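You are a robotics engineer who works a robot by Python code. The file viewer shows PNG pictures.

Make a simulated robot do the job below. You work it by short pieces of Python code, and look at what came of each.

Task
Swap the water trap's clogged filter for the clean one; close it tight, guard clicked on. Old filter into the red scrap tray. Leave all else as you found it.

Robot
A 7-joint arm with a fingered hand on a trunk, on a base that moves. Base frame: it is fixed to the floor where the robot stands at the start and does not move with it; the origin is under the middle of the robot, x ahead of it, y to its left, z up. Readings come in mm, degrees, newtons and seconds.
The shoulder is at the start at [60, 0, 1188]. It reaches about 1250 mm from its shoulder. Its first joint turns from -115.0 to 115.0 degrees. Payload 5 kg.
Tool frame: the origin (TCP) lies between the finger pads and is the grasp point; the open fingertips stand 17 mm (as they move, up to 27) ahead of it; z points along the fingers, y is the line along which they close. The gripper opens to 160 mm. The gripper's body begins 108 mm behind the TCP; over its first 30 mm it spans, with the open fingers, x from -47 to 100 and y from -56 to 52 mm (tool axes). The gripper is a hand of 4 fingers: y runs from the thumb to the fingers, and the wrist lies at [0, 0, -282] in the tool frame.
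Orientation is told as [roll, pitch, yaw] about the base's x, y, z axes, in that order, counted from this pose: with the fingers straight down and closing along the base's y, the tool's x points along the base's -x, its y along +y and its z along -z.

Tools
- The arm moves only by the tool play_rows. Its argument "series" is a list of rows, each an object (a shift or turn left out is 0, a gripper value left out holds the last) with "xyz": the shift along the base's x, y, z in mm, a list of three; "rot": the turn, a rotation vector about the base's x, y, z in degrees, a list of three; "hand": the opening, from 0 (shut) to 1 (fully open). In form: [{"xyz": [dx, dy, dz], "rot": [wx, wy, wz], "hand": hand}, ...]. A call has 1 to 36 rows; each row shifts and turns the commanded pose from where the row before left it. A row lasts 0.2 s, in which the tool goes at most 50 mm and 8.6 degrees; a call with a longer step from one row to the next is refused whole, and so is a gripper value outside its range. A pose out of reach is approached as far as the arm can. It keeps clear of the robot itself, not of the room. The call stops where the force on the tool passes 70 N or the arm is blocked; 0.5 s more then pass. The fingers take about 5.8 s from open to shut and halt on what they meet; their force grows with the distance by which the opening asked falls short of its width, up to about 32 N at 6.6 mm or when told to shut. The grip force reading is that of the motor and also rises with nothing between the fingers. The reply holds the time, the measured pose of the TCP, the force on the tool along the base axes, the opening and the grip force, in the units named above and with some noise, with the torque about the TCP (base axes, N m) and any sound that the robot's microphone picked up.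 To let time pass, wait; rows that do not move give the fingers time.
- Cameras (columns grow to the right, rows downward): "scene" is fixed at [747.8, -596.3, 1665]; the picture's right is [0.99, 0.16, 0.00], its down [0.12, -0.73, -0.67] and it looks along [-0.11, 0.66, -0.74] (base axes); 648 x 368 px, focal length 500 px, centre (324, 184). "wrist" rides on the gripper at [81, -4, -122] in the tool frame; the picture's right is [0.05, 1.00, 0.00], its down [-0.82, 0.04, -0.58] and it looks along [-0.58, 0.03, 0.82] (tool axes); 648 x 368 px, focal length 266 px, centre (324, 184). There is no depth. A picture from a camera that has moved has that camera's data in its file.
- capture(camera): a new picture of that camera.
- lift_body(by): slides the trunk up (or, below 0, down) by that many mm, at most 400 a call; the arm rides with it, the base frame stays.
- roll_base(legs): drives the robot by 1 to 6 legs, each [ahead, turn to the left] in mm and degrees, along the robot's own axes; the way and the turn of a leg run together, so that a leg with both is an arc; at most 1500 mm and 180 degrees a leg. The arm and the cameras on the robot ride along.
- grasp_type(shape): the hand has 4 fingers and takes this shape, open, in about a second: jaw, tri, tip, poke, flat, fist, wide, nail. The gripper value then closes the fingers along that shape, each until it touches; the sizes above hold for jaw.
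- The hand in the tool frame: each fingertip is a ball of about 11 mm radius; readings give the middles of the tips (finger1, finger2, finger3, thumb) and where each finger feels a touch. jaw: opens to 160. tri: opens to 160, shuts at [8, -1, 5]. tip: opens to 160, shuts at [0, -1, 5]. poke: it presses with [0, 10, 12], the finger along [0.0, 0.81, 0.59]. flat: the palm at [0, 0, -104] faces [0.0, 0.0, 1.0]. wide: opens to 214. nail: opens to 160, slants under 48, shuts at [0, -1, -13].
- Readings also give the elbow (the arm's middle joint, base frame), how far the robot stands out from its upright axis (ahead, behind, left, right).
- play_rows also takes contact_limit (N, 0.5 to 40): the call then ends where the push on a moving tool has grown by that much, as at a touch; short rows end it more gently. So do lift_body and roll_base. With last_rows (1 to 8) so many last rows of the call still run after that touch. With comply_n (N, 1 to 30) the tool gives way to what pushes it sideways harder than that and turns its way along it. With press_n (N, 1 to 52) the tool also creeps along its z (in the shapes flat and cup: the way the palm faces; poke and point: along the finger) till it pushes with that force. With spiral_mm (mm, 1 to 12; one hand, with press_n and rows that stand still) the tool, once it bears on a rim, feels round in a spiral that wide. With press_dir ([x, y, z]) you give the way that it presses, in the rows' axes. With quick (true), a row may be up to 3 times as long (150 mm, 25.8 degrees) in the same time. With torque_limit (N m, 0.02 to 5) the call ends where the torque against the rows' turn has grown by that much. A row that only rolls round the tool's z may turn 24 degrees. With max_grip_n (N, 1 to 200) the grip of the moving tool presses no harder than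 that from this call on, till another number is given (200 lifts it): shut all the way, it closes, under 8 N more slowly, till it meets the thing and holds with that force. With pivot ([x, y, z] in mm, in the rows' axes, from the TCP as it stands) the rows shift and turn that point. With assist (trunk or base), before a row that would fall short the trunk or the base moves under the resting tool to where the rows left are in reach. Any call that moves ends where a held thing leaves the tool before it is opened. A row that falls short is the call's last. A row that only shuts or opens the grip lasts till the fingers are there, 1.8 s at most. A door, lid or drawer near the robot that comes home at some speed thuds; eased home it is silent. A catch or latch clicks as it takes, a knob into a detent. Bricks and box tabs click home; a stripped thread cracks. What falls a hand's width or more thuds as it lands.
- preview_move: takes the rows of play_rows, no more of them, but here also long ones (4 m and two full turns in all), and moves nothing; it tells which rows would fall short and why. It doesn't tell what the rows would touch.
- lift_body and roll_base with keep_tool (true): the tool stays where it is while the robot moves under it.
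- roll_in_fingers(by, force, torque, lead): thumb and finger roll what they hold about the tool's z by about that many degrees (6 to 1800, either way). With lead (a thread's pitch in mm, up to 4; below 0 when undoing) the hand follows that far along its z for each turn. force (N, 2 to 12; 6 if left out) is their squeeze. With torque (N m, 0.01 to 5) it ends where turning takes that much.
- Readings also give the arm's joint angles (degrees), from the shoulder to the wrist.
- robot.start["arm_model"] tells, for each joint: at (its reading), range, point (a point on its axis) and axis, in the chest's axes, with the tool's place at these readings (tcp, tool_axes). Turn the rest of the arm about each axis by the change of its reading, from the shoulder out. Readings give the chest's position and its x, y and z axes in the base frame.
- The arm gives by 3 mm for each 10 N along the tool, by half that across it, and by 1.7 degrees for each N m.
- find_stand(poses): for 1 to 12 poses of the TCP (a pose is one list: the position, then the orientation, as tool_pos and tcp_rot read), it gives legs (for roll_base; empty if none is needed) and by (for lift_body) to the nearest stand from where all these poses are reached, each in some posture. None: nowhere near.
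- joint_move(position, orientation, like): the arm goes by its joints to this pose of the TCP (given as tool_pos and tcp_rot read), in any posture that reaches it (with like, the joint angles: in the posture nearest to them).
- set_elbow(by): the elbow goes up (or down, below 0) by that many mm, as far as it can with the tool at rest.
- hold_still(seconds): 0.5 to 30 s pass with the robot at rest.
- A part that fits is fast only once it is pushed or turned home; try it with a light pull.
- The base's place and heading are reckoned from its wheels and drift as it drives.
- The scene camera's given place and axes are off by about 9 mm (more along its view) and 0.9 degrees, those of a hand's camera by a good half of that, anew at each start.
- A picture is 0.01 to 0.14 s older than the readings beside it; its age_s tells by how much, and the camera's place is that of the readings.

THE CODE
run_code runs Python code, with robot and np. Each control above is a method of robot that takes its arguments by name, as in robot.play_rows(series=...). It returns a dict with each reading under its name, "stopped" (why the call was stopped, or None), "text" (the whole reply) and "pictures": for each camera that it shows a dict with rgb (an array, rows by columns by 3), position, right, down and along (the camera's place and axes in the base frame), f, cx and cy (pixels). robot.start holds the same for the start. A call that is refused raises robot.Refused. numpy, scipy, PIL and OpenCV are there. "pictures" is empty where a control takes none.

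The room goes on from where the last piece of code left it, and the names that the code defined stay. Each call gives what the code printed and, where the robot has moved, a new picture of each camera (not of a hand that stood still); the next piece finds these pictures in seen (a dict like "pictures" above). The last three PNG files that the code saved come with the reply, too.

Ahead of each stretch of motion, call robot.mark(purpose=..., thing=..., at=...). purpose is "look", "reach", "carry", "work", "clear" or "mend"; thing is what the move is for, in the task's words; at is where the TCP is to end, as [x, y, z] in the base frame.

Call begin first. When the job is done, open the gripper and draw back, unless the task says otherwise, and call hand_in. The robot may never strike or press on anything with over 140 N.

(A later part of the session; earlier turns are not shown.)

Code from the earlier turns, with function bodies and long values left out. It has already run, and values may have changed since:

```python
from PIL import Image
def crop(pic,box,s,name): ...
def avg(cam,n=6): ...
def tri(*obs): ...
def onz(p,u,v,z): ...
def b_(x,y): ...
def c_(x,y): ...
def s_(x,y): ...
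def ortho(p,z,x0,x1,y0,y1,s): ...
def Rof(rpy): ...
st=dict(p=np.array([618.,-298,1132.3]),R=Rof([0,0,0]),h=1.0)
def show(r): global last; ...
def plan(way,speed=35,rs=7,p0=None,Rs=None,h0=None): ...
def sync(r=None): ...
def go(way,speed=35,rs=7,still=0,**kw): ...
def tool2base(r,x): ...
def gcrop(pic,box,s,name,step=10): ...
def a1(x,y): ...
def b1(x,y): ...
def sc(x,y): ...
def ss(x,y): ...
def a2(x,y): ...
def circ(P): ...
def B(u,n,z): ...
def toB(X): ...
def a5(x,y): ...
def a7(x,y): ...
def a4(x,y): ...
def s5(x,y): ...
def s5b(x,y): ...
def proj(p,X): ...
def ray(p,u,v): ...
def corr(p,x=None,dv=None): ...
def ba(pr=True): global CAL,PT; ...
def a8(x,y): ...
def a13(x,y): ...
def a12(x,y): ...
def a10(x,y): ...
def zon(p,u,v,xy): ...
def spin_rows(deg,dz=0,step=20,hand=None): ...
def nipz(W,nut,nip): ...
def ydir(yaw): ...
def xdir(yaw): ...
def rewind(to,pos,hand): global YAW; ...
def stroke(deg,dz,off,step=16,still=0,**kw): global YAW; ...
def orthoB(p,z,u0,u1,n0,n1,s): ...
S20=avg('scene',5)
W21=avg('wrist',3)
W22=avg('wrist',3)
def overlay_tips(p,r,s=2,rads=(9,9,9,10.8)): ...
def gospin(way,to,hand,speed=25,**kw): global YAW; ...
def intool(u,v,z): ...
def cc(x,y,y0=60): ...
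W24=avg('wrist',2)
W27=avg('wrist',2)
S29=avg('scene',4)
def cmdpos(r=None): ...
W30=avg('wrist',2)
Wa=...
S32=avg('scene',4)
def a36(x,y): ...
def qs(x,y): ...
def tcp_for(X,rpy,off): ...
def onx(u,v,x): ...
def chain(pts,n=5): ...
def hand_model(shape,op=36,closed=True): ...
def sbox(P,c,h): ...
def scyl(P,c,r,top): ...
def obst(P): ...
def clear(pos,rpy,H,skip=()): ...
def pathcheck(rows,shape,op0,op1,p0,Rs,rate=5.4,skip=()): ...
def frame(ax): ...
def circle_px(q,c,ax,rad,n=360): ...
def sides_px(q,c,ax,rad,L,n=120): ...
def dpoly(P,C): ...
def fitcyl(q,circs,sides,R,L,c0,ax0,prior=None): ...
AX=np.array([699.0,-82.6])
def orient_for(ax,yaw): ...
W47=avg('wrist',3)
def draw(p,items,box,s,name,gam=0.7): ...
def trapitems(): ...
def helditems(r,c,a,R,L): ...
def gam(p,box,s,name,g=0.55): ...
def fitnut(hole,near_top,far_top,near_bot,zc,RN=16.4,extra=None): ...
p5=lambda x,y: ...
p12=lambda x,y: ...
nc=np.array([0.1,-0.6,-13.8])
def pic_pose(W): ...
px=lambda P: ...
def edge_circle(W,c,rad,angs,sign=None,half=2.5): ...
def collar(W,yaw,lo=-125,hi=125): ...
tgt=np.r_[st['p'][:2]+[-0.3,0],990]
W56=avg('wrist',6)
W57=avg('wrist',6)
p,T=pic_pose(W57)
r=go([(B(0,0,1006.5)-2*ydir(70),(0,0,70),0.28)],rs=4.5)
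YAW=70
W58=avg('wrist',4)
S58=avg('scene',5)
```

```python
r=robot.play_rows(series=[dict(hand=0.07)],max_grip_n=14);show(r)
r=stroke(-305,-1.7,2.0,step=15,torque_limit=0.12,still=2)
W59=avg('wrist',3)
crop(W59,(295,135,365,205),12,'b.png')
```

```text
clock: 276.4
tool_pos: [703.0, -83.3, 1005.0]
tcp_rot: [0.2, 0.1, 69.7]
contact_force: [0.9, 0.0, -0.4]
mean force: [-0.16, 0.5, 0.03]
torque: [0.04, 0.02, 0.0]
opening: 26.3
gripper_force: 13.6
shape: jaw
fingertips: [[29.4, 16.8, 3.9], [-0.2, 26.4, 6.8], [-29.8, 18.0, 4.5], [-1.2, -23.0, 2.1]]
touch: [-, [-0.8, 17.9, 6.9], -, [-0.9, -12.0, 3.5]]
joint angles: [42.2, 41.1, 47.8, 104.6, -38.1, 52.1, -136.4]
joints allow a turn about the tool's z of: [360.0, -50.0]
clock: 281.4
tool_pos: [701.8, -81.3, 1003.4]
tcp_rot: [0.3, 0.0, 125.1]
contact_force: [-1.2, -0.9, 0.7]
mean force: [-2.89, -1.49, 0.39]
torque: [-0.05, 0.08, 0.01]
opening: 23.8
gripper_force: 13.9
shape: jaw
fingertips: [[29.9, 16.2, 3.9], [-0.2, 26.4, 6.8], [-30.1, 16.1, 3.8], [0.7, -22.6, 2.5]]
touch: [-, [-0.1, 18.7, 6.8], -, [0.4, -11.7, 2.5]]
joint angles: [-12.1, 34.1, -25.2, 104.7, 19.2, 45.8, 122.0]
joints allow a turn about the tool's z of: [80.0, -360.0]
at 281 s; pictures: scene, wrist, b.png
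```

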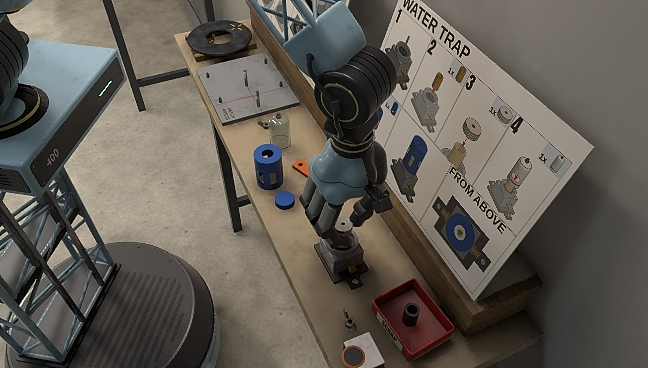

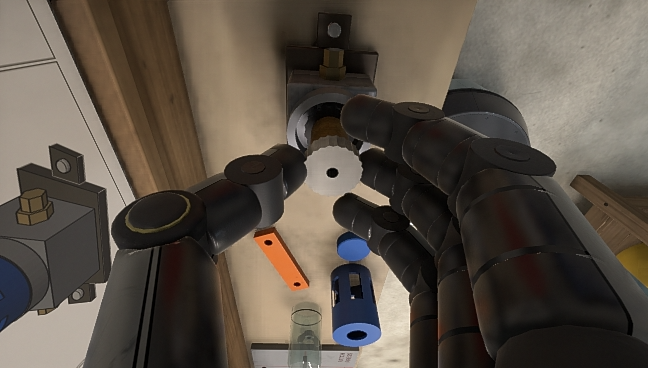

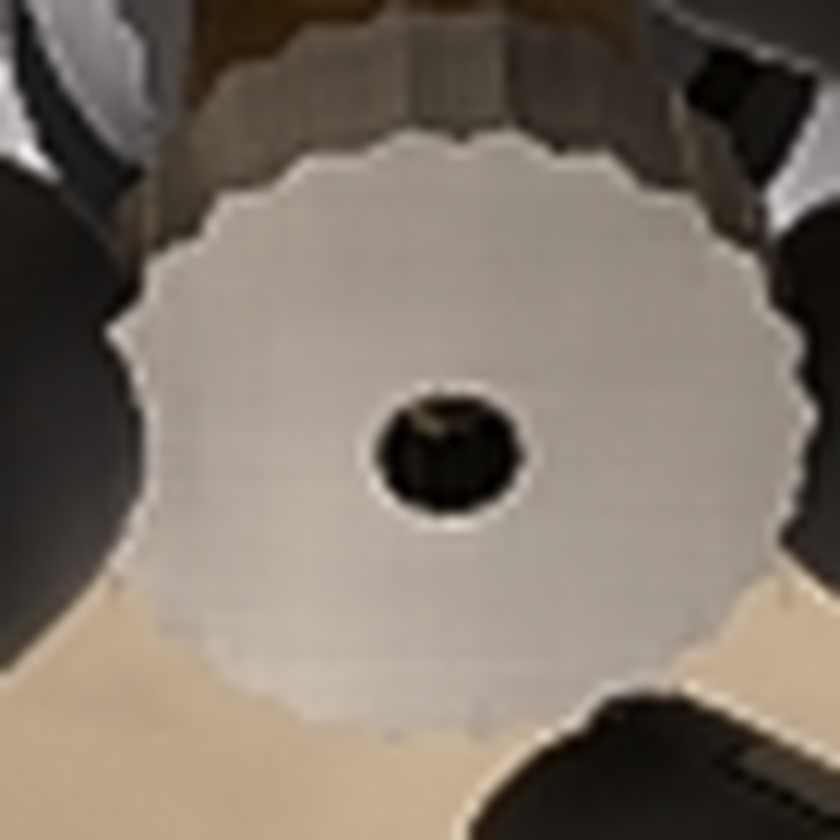

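```python
W59=avg('wrist',10);S59=avg('scene',10)
def blob(p,c,rad=3.2):
    g=p['rgb'].astype(float).mean(-1);c=np.array(c,float)
    for i in range(5):
        yy,xx=np.mgrid[:g.shape[0],:g.shape[1]];d=np.hypot(xx+.5-c[0],yy+.5-c[1]);m=d<rad
        ref=np.median(g[(d>rad)&(d<rad*1.6)]);w=np.clip(ref*0.8-g,0,None)*m;c=np.array([(w*(xx+.5)).sum(),(w*(yy+.5)).sum()])/w.sum()
    return c.round(2)
for n,S in(('found',S20),('580',S29),('free+',S32),('58',S58),('59',S59)):print(n,blob(S,(343,223.8)))
def tile(ps,box,s,name,g=0.6):
    ims=[np.array(Image.fromarray(p['rgb']).crop(box).resize(((box[2]-box[0])*s,(box[3]-box[1])*s),Image.BICUBIC)) for p in ps]
    Image.fromarray((255*(np.concatenate(ims,1)/255.)**g).astype(np.uint8)).save(name)
tile([W30,Wa,W59],(295,100,370,205),7,'a.png');tile([S20,S58,S59],(322,205,366,255),12,'b.png')
```

```text
found [342.99 224.3 ]
580 [343.16 223.91]
free+ [342.85 222.79]
58 [343.18 223.52]
59 [343.14 223.85]
at 281 s; pictures: a.png, b.png
```

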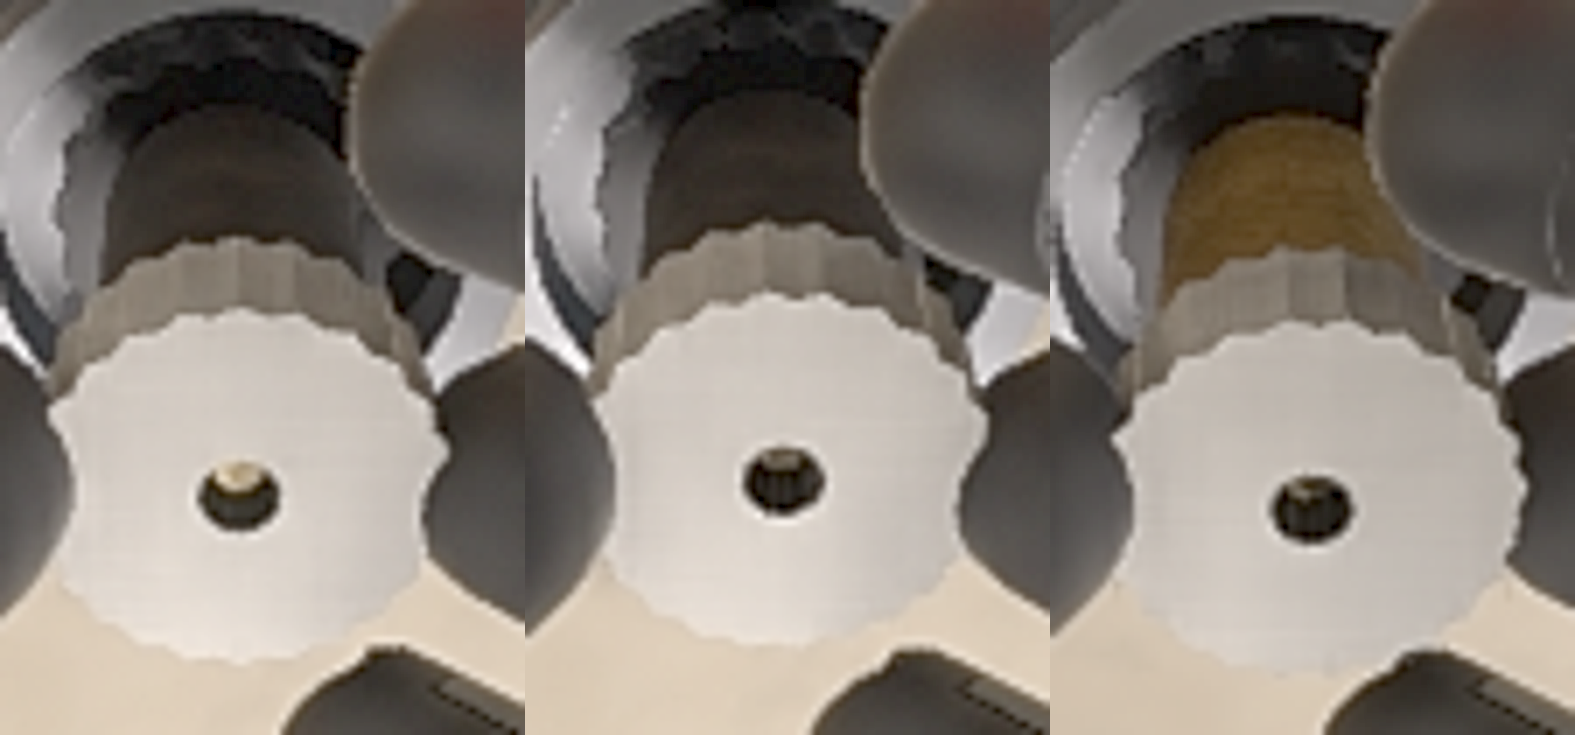

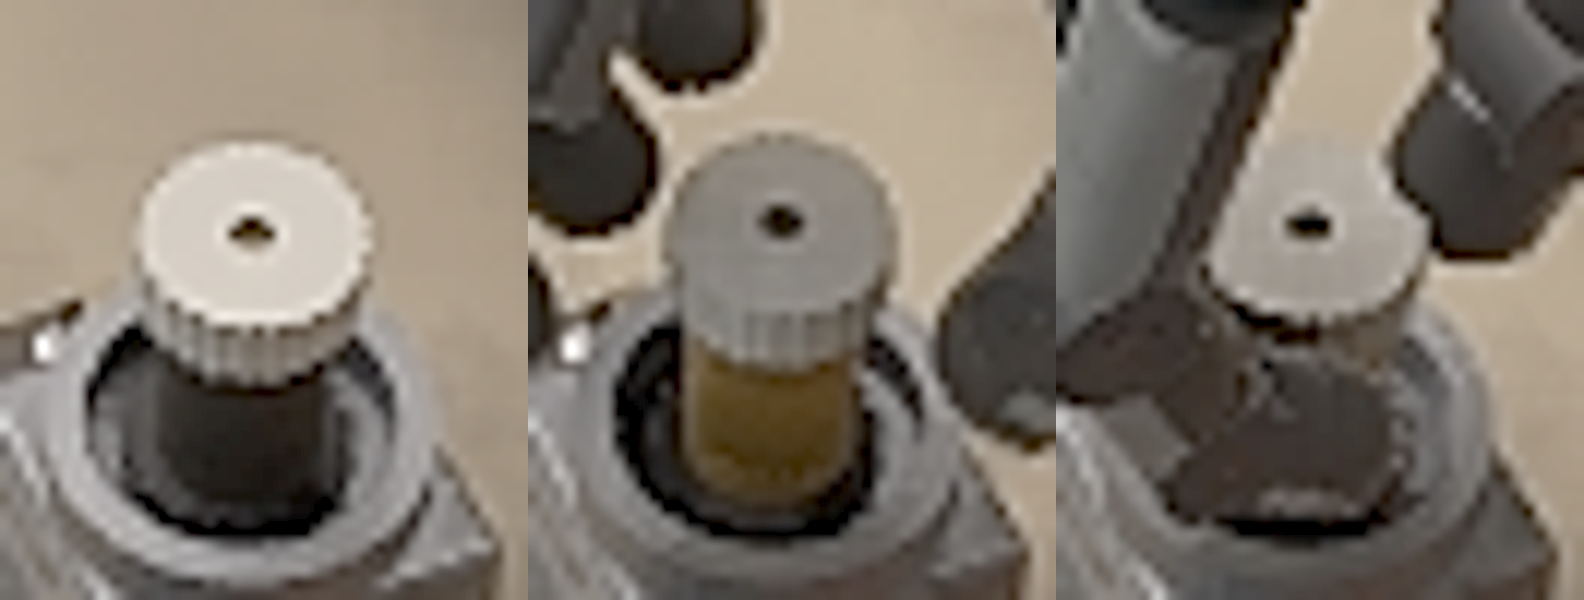

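```python
print(st['p'])
r=robot.play_rows(series=[dict(xyz=[-0.3,-0.2,0.9])]*3+[dict()]*3);show(r);st['p']=st['p']+[-0.9,-0.6,2.7]
W60=avg('wrist',8)
tile([W30,W59,W60],(295,100,370,205),7,'a.png')
```

```text
[ 701.03830409  -81.15284713 1004.8       ]
clock: 283.3
tool_pos: [701.1, -81.4, 1006.4]
tcp_rot: [0.0, -0.1, 125.4]
contact_force: [-1.0, 2.1, -1.8]
mean force: [-1.39, 0.54, -0.07]
torque: [0.04, -0.01, -0.03]
opening: 20.4
gripper_force: 14.1
shape: jaw
fingertips: [[30.0, 14.4, 4.1], [-0.2, 26.4, 6.8], [-30.6, 15.5, 4.0], [0.0, -22.1, 4.0]]
touch: [-, [0.3, 17.6, 7.0], -, [-0.5, -11.9, 4.4]]
joint angles: [-12.0, 33.8, -25.1, 104.8, 19.2, 45.7, 121.6]
joints allow a turn about the tool's z of: [80.0, -360.0]
at 283 s; pictures: scene, wrist, a.png
```

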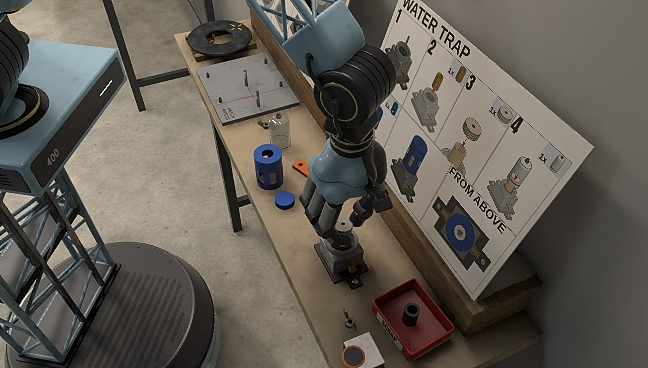

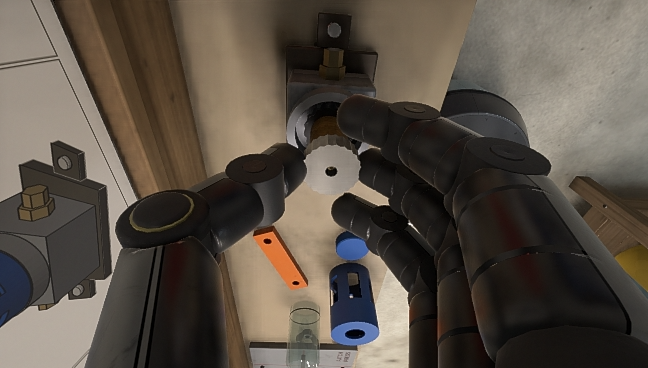

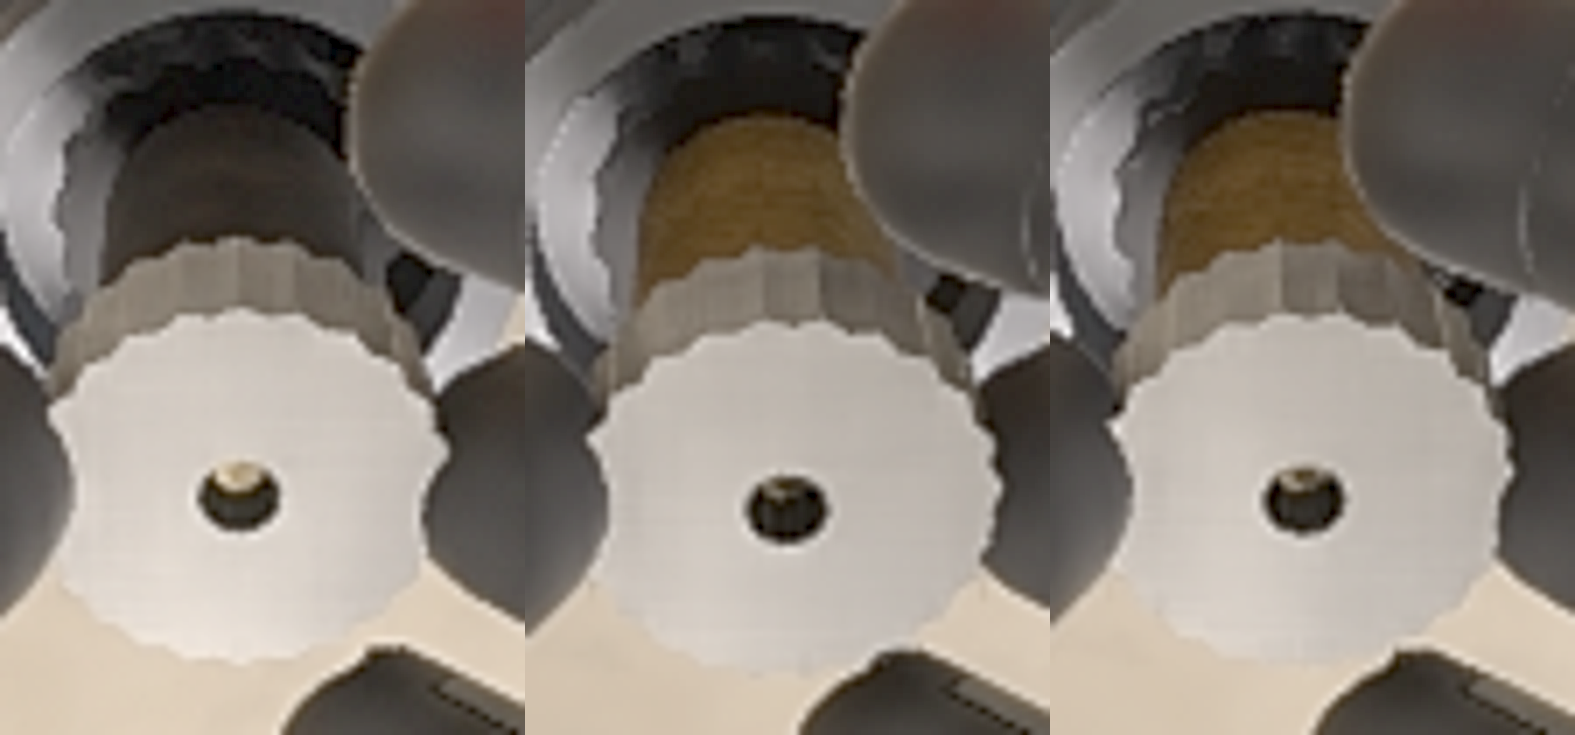

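```python
r=robot.play_rows(series=[dict(xyz=[0,0,1.0])]*2+[dict()]*4);show(r);st['p']=st['p']+[0,0,2.0]
W61=avg('wrist',8)
tile([W30,W60,W61],(295,100,370,205),7,'a.png')
```

```text
clock: 284.6
tool_pos: [701.2, -81.5, 1006.5]
tcp_rot: [0.0, -0.1, 125.4]
contact_force: [-0.6, 3.2, -2.1]
mean force: [-0.81, 2.71, -2.15]
torque: [0.01, 0.01, -0.02]
opening: 20.1
gripper_force: 14.0
shape: jaw
fingertips: [[30.0, 14.4, 4.1], [-0.2, 26.4, 6.8], [-30.6, 15.5, 4.0], [0.0, -22.1, 4.0]]
touch: [-, [-0.5, 17.4, 6.6], -, [0.2, -11.6, 4.2]]
joint angles: [-11.9, 33.8, -25.1, 104.8, 19.2, 45.8, 121.5]
joints allow a turn about the tool's z of: [80.0, -360.0]
at 285 s; pictures: scene, wrist, a.png
```

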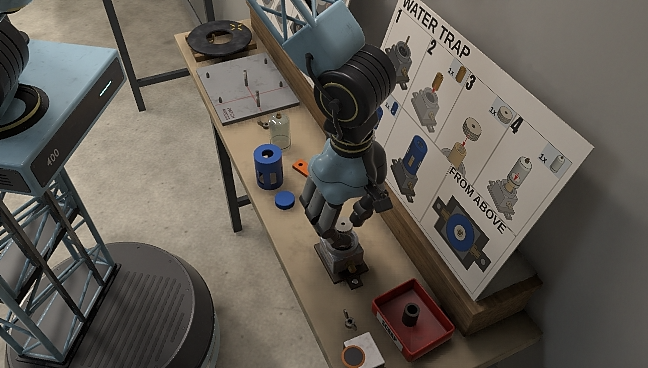

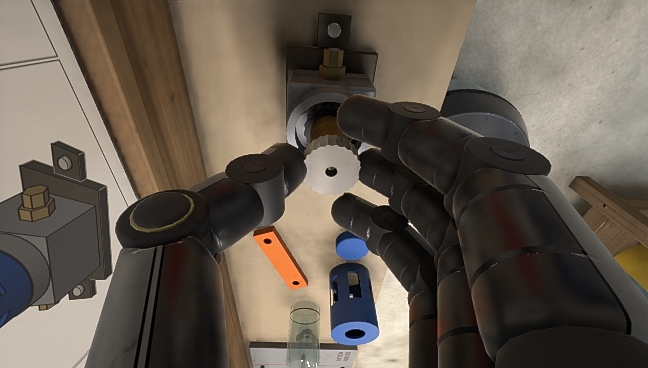

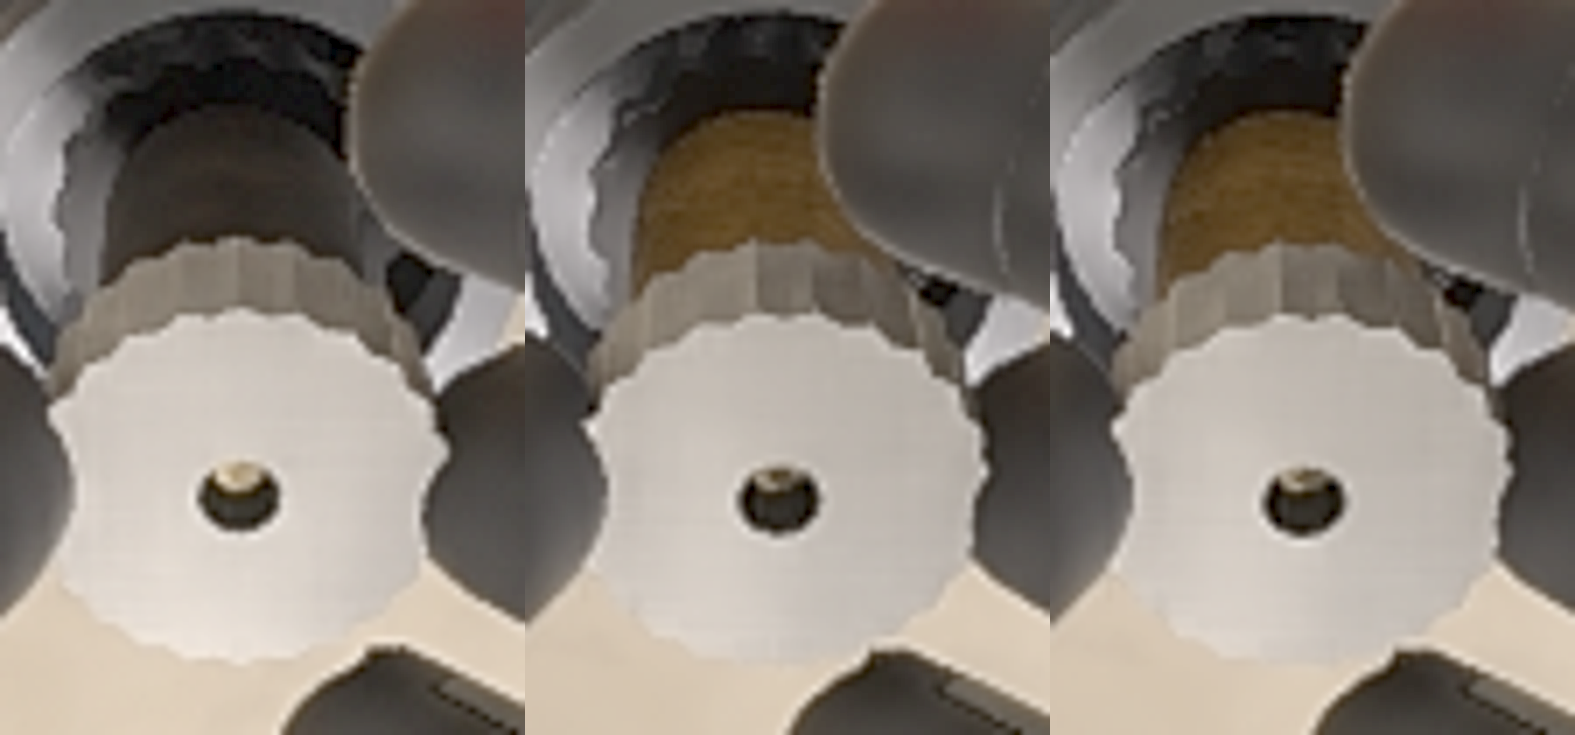

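```python
C0=np.array([699.0,-82.5])
r=rewind(70,B(0,0,1006)-2.3*ydir(70),0.28)
r=robot.play_rows(series=[dict(hand=0.07)],max_grip_n=12);show(r)
r=stroke(-305,-2.6,2.5,step=15,torque_limit=0.12,still=2)
W62=avg('wrist',8)
tile([W27,W30,W62],(295,100,370,205),7,'a.png')
```

```text
clock: 290.2
tool_pos: [704.3, -83.4, 1004.8]
tcp_rot: [-0.2, 0.0, 70.0]
contact_force: [0.5, 0.3, 0.5]
torque: [-0.01, -0.01, -0.01]
opening: 45.7
gripper_force: 0.0
shape: jaw
fingertips: [[30.0, 32.7, 5.8], [0.3, 32.8, 6.2], [-30.6, 32.6, 5.3], [0.2, -35.0, 4.0]]
joint angles: [42.5, 41.2, 48.2, 104.8, -38.8, 51.7, -135.9]
joints allow a turn about the tool's z of: [360.0, -50.0]
clock: 291.7
tool_pos: [704.2, -83.3, 1004.9]
tcp_rot: [-0.2, -0.1, 70.0]
contact_force: [-0.1, 0.6, -0.3]
mean force: [-0.82, 0.43, 0.15]
torque: [0.01, 0.06, 0.05]
opening: 25.6
gripper_force: 11.8
shape: jaw
fingertips: [[29.7, 18.2, 5.0], [0.0, 28.2, 6.4], [-29.8, 19.3, 5.0], [-0.5, -22.1, 2.8]]
touch: [-, [0.0, 19.5, 7.0], -, [0.8, -12.2, 3.5]]
joint angles: [42.5, 41.3, 48.2, 104.7, -38.8, 51.8, -136.0]
joints allow a turn about the tool's z of: [360.0, -50.0]
clock: 296.7
tool_pos: [702.3, -78.6, 1003.9]
tcp_rot: [0.0, -0.2, 124.9]
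contact_force: [-3.4, 2.1, 2.9]
mean force: [-3.38, 1.52, 3.56]
torque: [-0.02, 0.08, 0.0]
opening: 22.3
gripper_force: 12.2
shape: jaw
fingertips: [[30.6, 16.3, 4.3], [0.0, 28.2, 6.4], [-30.3, 16.6, 4.8], [-0.5, -22.1, 2.8]]
touch: [-, [-0.5, 19.6, 7.4], -, [-0.3, -12.3, 3.2]]
joint angles: [-12.4, 34.2, -25.8, 104.6, 20.1, 45.9, 121.3]
joints allow a turn about the tool's z of: [80.0, -360.0]
at 297 s; pictures: scene, wrist, a.png
```

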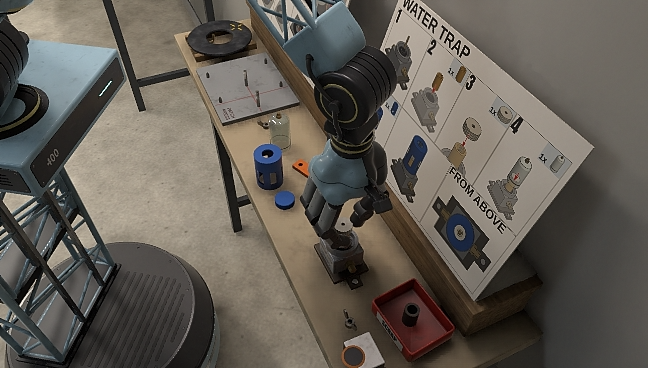

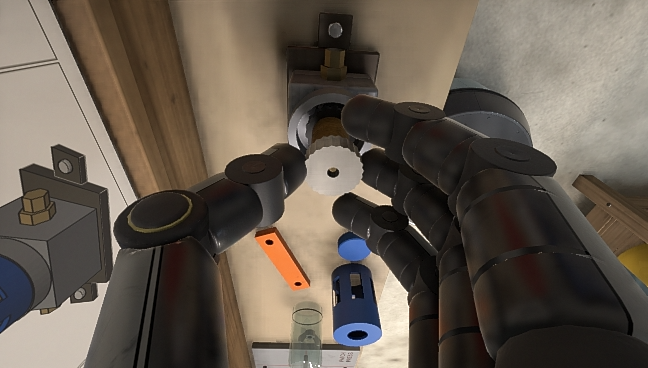

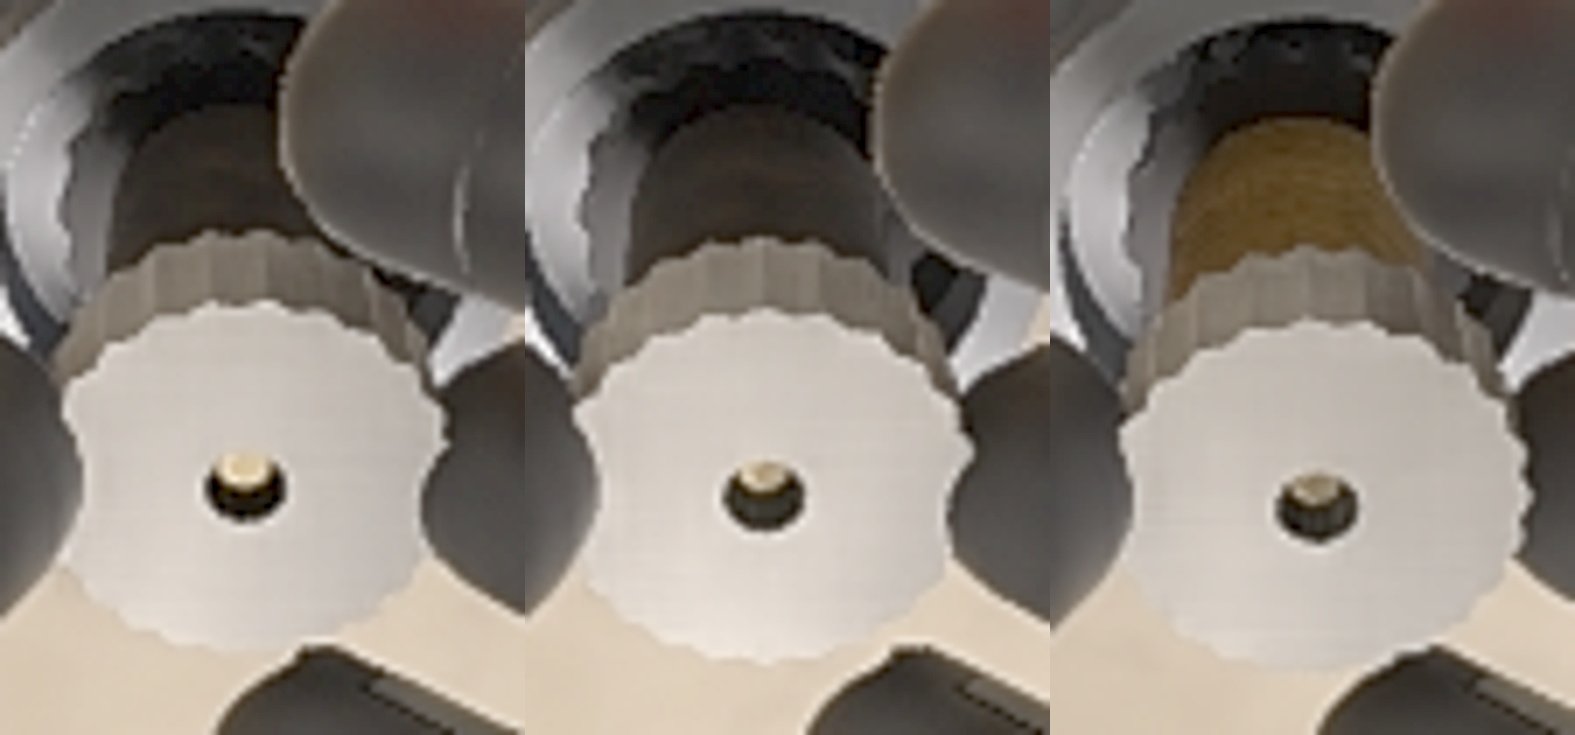

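```python
r=rewind(70,B(0,0,1005.8)-2.3*ydir(70),0.28)
r=robot.play_rows(series=[dict(hand=0.07)],max_grip_n=12);show(r)
r=stroke(-305,-1.8,2.5,step=14,torque_limit=0.12,still=2)
W63=avg('wrist',8)
tile([W24,W27,W63],(295,100,370,205),7,'a.png')
```

```text
clock: 302.1
tool_pos: [703.6, -82.0, 1003.0]
tcp_rot: [0.2, -0.1, 70.5]
contact_force: [0.1, 0.4, 0.3]
torque: [-0.02, 0.02, 0.01]
opening: 44.0
gripper_force: 0.0
shape: jaw
fingertips: [[29.5, 33.3, 6.4], [-0.8, 33.3, 5.7], [-29.7, 32.3, 5.5], [-0.5, -34.4, 5.0]]
joint angles: [42.3, 41.3, 48.0, 104.7, -38.5, 52.0, -136.7]
joints allow a turn about the tool's z of: [360.0, -50.0]
clock: 304.2
tool_pos: [703.9, -82.3, 1002.9]
tcp_rot: [0.1, 0.1, 70.2]
contact_force: [1.9, -0.5, 0.2]
mean force: [0.36, -0.43, 0.31]
torque: [0.03, 0.02, 0.0]
opening: 22.8
gripper_force: 11.9
shape: jaw
fingertips: [[29.7, 17.4, 5.4], [-0.3, 26.4, 7.0], [-29.8, 15.9, 4.3], [0.3, -22.6, 3.3]]
touch: [-, [0.3, 18.4, 6.8], -, [0.3, -12.3, 3.7]]
joint angles: [42.2, 41.2, 47.9, 104.7, -38.4, 52.0, -136.5]
joints allow a turn about the tool's z of: [360.0, -50.0]
clock: 309.5
tool_pos: [702.1, -79.1, 1002.7]
tcp_rot: [0.1, -0.3, 125.3]
contact_force: [-0.7, -0.9, 2.2]
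mean force: [0.42, -0.94, 1.32]
torque: [-0.03, 0.05, 0.0]
opening: 19.9
gripper_force: 11.9
shape: jaw
fingertips: [[29.9, 15.0, 4.5], [0.6, 26.7, 7.4], [-29.0, 14.5, 4.0], [0.3, -21.8, 3.5]]
touch: [-, [-0.5, 19.3, 7.8], -, [0.0, -10.7, 4.0]]
joint angles: [-12.5, 34.4, -25.9, 104.6, 20.2, 46.0, 121.0]
joints allow a turn about the tool's z of: [80.0, -360.0]
at 309 s; pictures: scene, wrist, a.png
```

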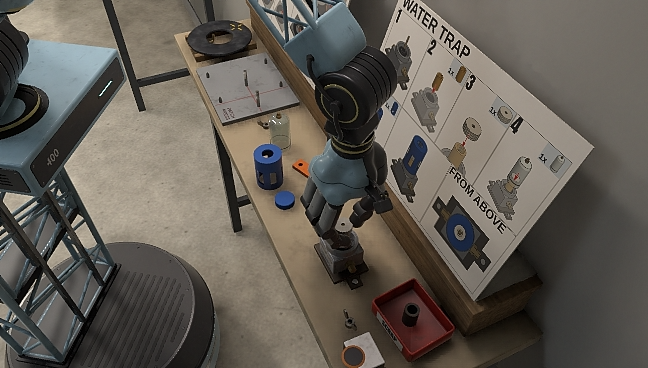

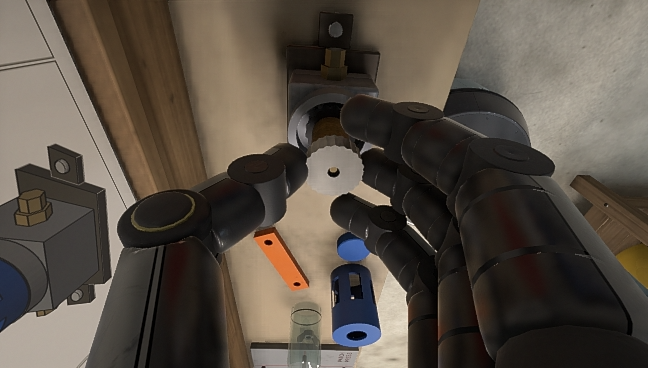

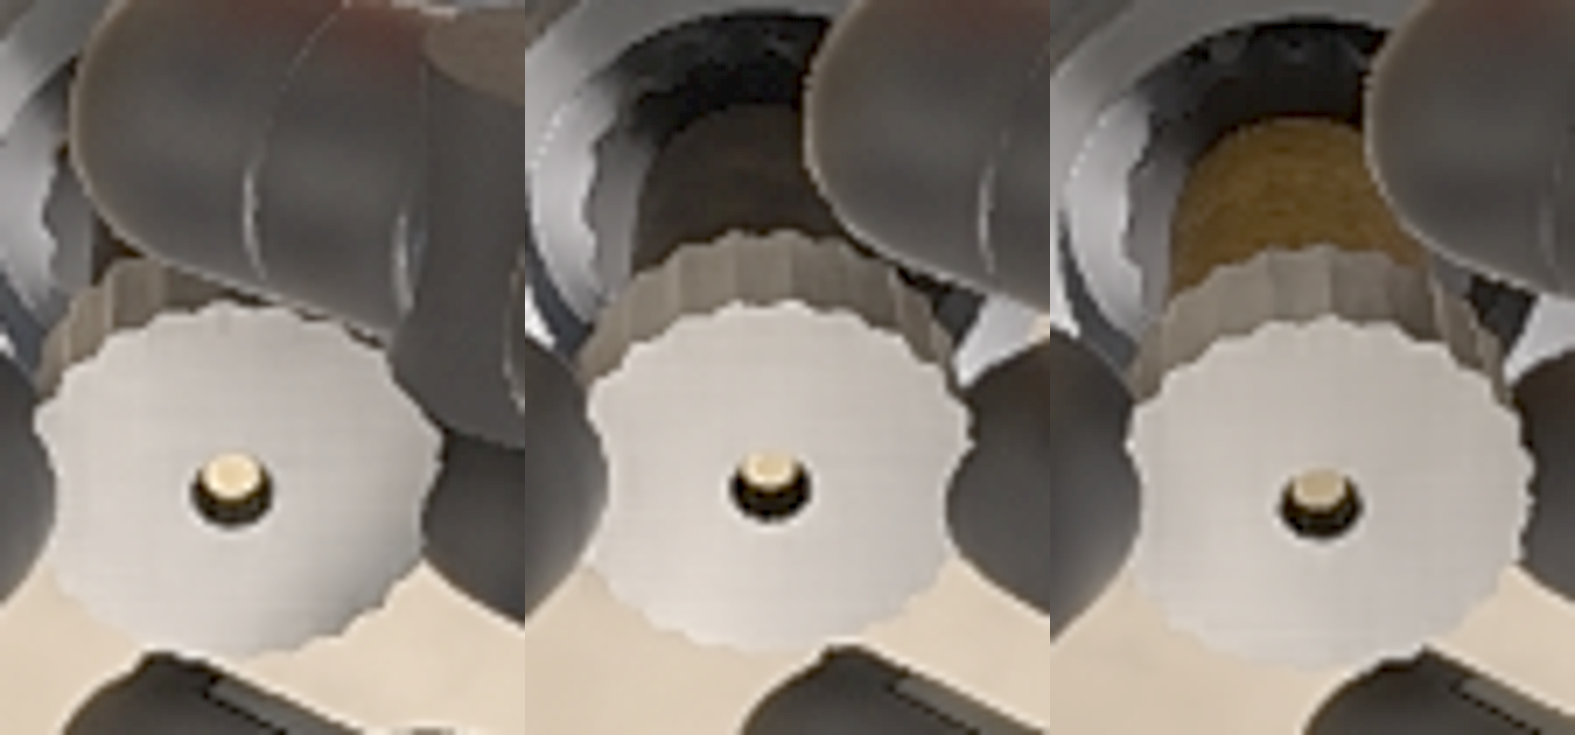

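```python
r=rewind(70,B(0,0,1005.5)-2.3*ydir(70),0.28)
r=robot.play_rows(series=[dict(hand=0.07)],max_grip_n=12);show(r)
r=stroke(-200,-1.0,2.5,step=6.2,torque_limit=0.12,still=2);print(YAW)
W64=avg('wrist',8)
tile([W24,W63,W64],(295,100,370,205),7,'a.png')
```

```text
clock: 314.3
tool_pos: [704.2, -82.0, 1003.9]
tcp_rot: [-0.1, 0.0, 70.6]
contact_force: [-0.7, -0.1, 0.7]
torque: [0.01, 0.01, 0.01]
opening: 44.2
gripper_force: 0.1
shape: jaw
fingertips: [[29.9, 31.8, 5.4], [-0.3, 32.9, 6.5], [-30.3, 32.0, 6.1], [-0.3, -34.5, 3.2]]
joint angles: [42.0, 41.1, 47.6, 104.7, -38.4, 51.6, -136.8]
joints allow a turn about the tool's z of: [360.0, -50.0]
clock: 315.7
tool_pos: [704.2, -81.7, 1003.7]
tcp_rot: [0.0, 0.0, 70.0]
contact_force: [-0.2, 0.1, -0.1]
mean force: [-0.65, 0.63, 0.2]
torque: [0.02, 0.04, -0.01]
opening: 28.6
gripper_force: 11.4
shape: jaw
fingertips: [[30.6, 18.8, 5.2], [-0.1, 28.1, 6.1], [-30.4, 19.5, 5.6], [0.0, -23.2, 3.2]]
touch: [-, [2.1, 19.3, 6.5], -, [1.2, -12.1, 2.0]]
joint angles: [41.9, 41.1, 47.6, 104.7, -38.3, 51.6, -136.5]
joints allow a turn about the tool's z of: [360.0, -50.0]
clock: 321.5
tool_pos: [696.0, -81.4, 1003.7]
tcp_rot: [0.0, 0.0, -78.1]
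contact_force: [-1.6, -2.3, -0.2]
torque: [-0.01, -0.03, 0.09]
opening: 22.8
gripper_force: 12.3
shape: jaw
fingertips: [[29.0, 15.8, 5.6], [-0.4, 25.8, 6.9], [-29.5, 15.5, 5.3], [0.0, -23.2, 3.2]]
touch: [-, [0.8, 18.2, 6.9], -, [0.7, -11.5, 3.1]]
joint angles: [16.9, 31.6, 12.3, 105.7, -9.3, 43.6, -11.4]
joints allow a turn about the tool's z of: [240.0, -200.0]
stopped in row 26: the torque grew by the amount asked; the commanded pose is now the measured one
-78.1
at 322 s; pictures: scene, wrist, a.png
```

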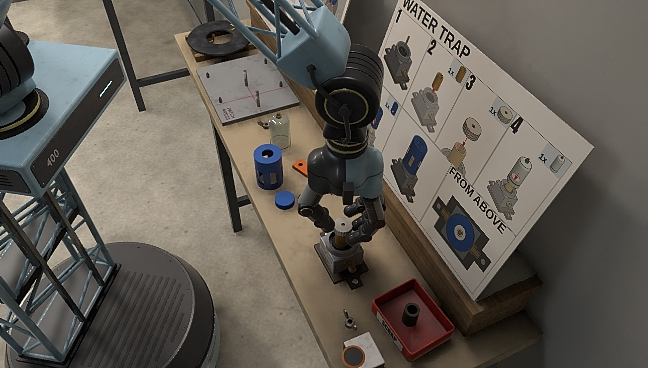

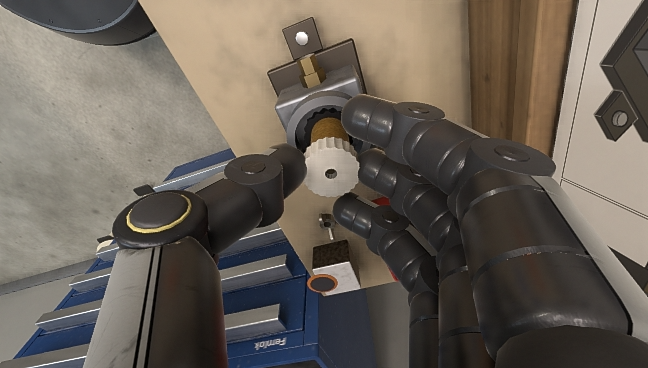

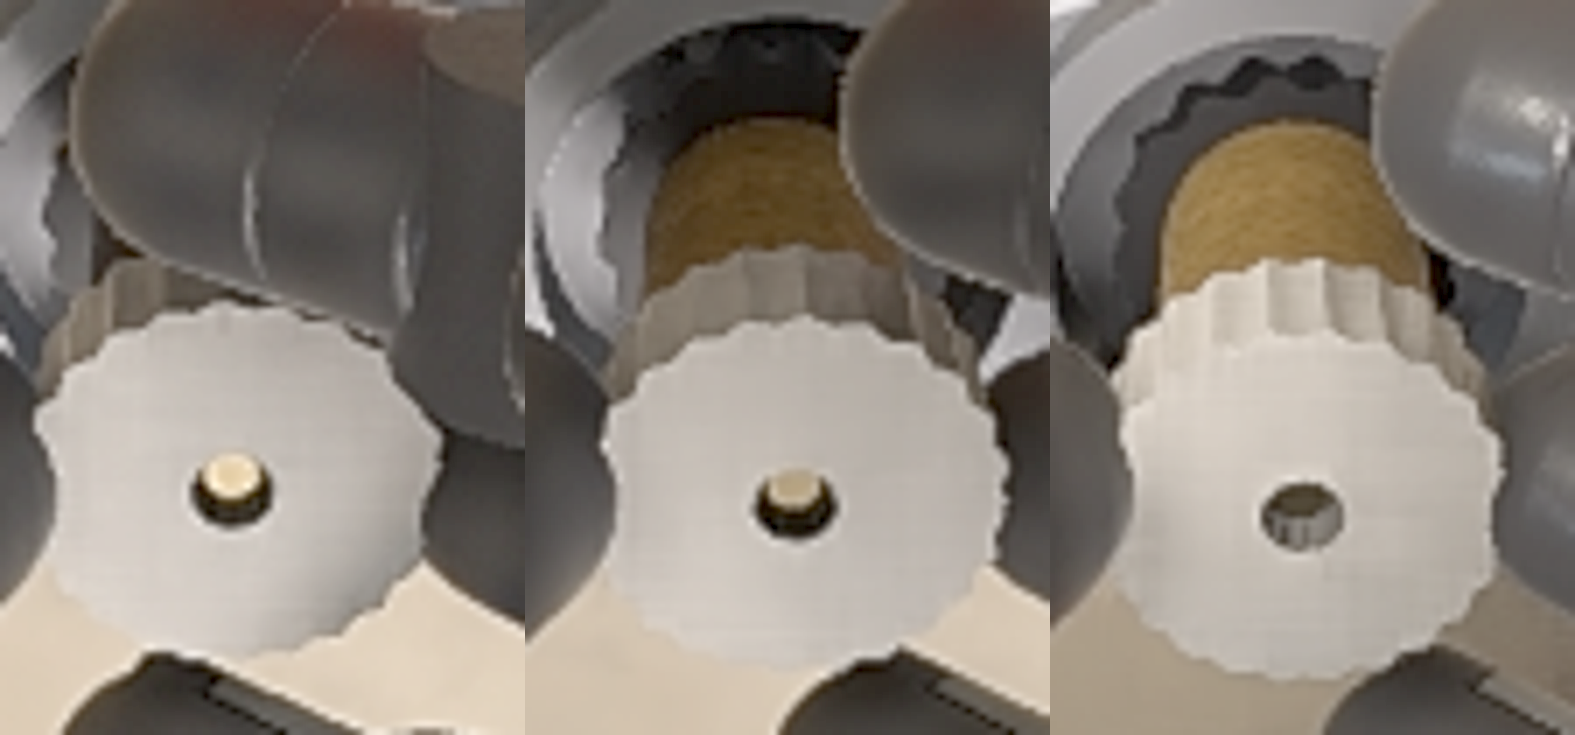

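```python
r=stroke(-9,0,2.5,step=1.2,torque_limit=0.09,still=2);print(YAW)
W65=avg('wrist',10);S65=avg('scene',10)
tile([W24,W64,W65],(305,145,355,200),10,'a.png',1);tile([S20,S65],(322,205,366,255),14,'b.png')
print(blob(S20,(343,224.3)),blob(S65,(343,224.3)))
```

```text
clock: 323.0
tool_pos: [696.0, -81.6, 1003.7]
tcp_rot: [0.2, 0.2, -81.2]
contact_force: [-1.0, -0.3, 0.0]
torque: [0.04, -0.03, 0.18]
opening: 22.8
gripper_force: 12.1
shape: jaw
fingertips: [[29.0, 15.8, 5.6], [-0.4, 25.8, 6.9], [-29.5, 15.5, 5.3], [0.0, -21.6, 3.8]]
touch: [-, [-0.4, 17.9, 6.7], -, [0.8, -12.0, 2.9]]
joint angles: [16.4, 31.5, 11.6, 105.8, -8.6, 43.4, -8.9]
joints allow a turn about the tool's z of: [240.0, -210.0]
stopped in row 5: the torque grew by the amount asked; the commanded pose is now the measured one
-81.2
[342.99 224.3 ] [343.18 224.3 ]
at 323 s; pictures: scene, wrist, a.png, b.png
```

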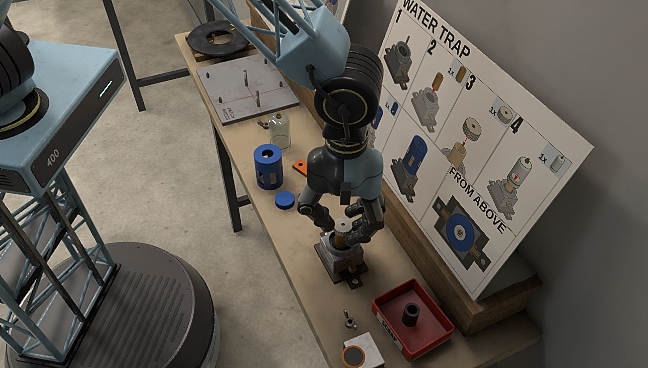

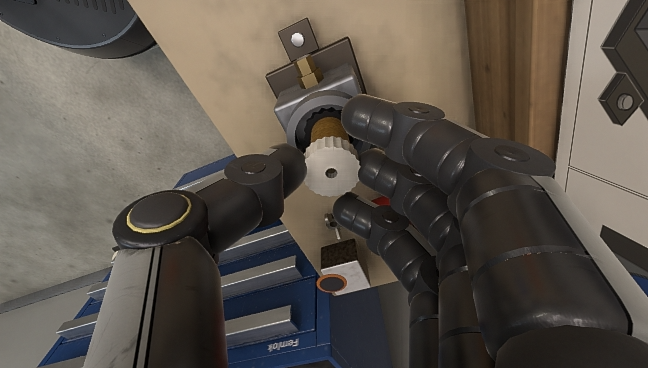

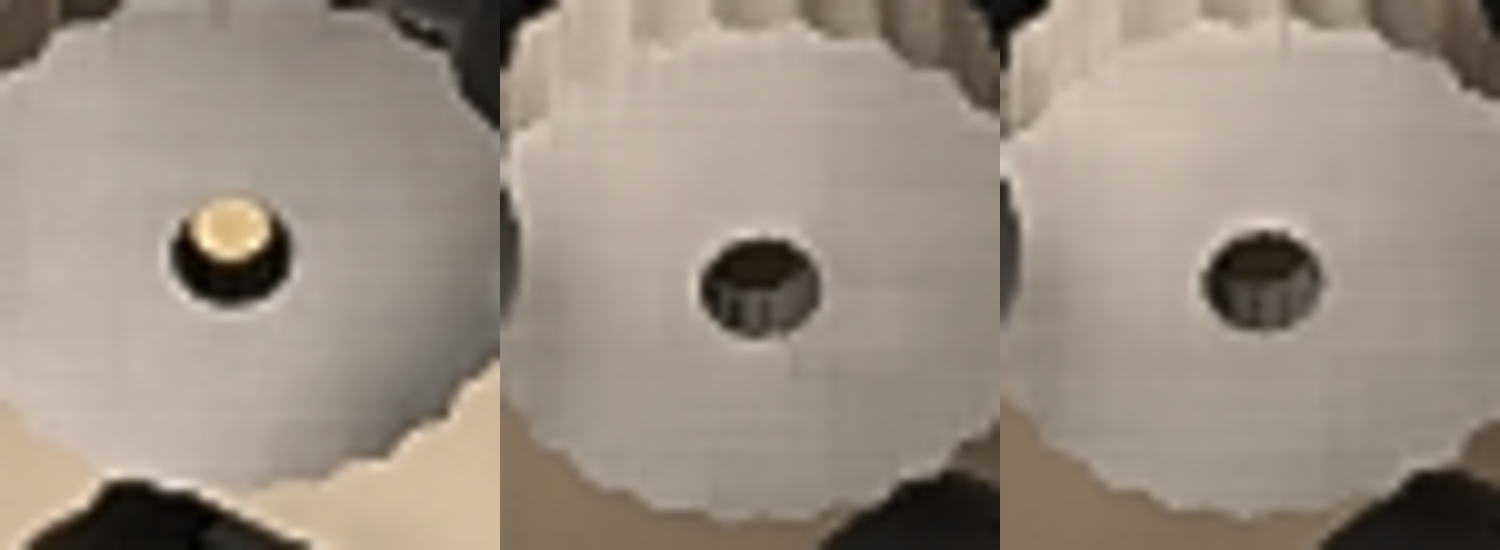

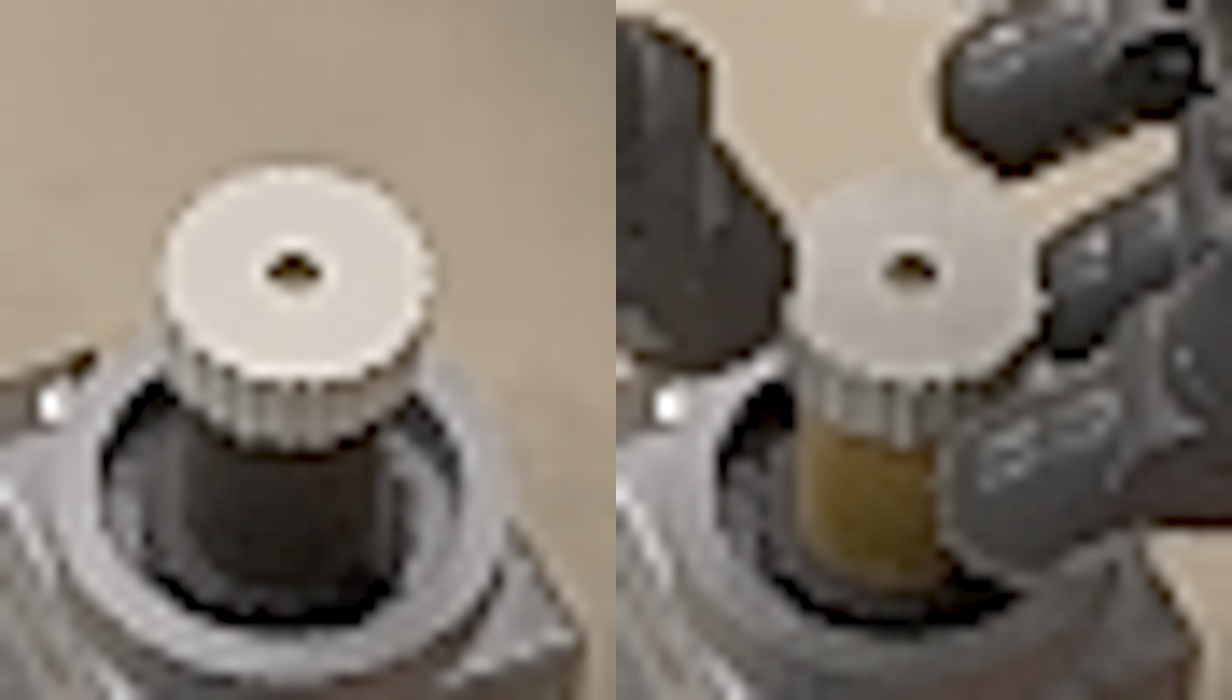

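```python
X=tri((corr(W21),200+530/4,20+754/4),(corr(W22),327.7,136.3),(corr(W47),637.5,137.5));print(X,toB(X[0]))
robot.mark(purpose="clear",thing="filter's nut",at=B(0,0,1050).tolist())
r=robot.play_rows(series=[dict(hand=0.3)]);show(r);st['h']=0.3
r=go([(st['p']+[0,0,42],None,0.38)],speed=22)
W66=avg('wrist',4)
robot.mark(purpose="reach",thing="bowl",at=B(323,10,966).tolist())
r=go([(B(250,8,1060),(0,0,14),0.38),(B(323,10,1035),(0,0,34),0.38)],speed=26,rs=8);YAW=34
W67=avg('wrist',4);r67=r
crop(W66,(260,60,390,190),7,'a.png');crop(W67,(270,50,390,170),8,'b.png')
```

```text
(array([525. , 191.3, 994.1]), [1.3, 0.3, 1.1]) [324.3   8.9 994.1]
clock: 324.4
tool_pos: [696.2, -81.5, 1003.6]
tcp_rot: [0.1, 0.1, -81.6]
contact_force: [0.0, 0.7, -0.2]
mean force: [-0.44, -0.33, 0.4]
torque: [0.02, 0.01, 0.01]
opening: 48.6
gripper_force: 0.0
shape: jaw
fingertips: [[30.4, 33.6, 5.9], [-0.4, 36.2, 6.1], [-29.9, 33.6, 6.7], [0.1, -36.9, 3.9]]
joint angles: [16.3, 31.5, 11.5, 105.8, -8.6, 43.4, -8.7]
joints allow a turn about the tool's z of: [240.0, -210.0]
clock: 325.5
tool_pos: [697.2, -82.2, 1044.5]
tcp_rot: [0.1, 0.1, -81.6]
contact_force: [0.6, -0.1, 0.8]
torque: [0.0, 0.03, 0.01]
opening: 60.0
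gripper_force: 0.0
shape: jaw
fingertips: [[29.8, 41.0, 5.8], [0.2, 40.0, 6.0], [-29.9, 41.6, 6.1], [0.6, -42.2, 4.3]]
joint angles: [16.8, 28.6, 12.0, 104.5, -7.6, 47.6, -9.5]
joints allow a turn about the tool's z of: [240.0, -210.0]
clock: 329.3
tool_pos: [529.0, 191.2, 1035.7]
tcp_rot: [-0.3, -0.3, 33.7]
contact_force: [0.1, -0.2, 0.0]
torque: [-0.01, 0.03, 0.04]
opening: 60.2
gripper_force: 0.0
shape: jaw
fingertips: [[29.8, 41.0, 5.8], [0.2, 40.0, 6.0], [-29.9, 41.6, 6.1], [0.6, -42.2, 4.3]]
joint angles: [13.8, 21.3, 42.0, 125.1, -22.5, 40.6, -80.2]
joints allow a turn about the tool's z of: [330.0, -130.0]
at 329 s; pictures: scene, wrist, a.png, b.png
```

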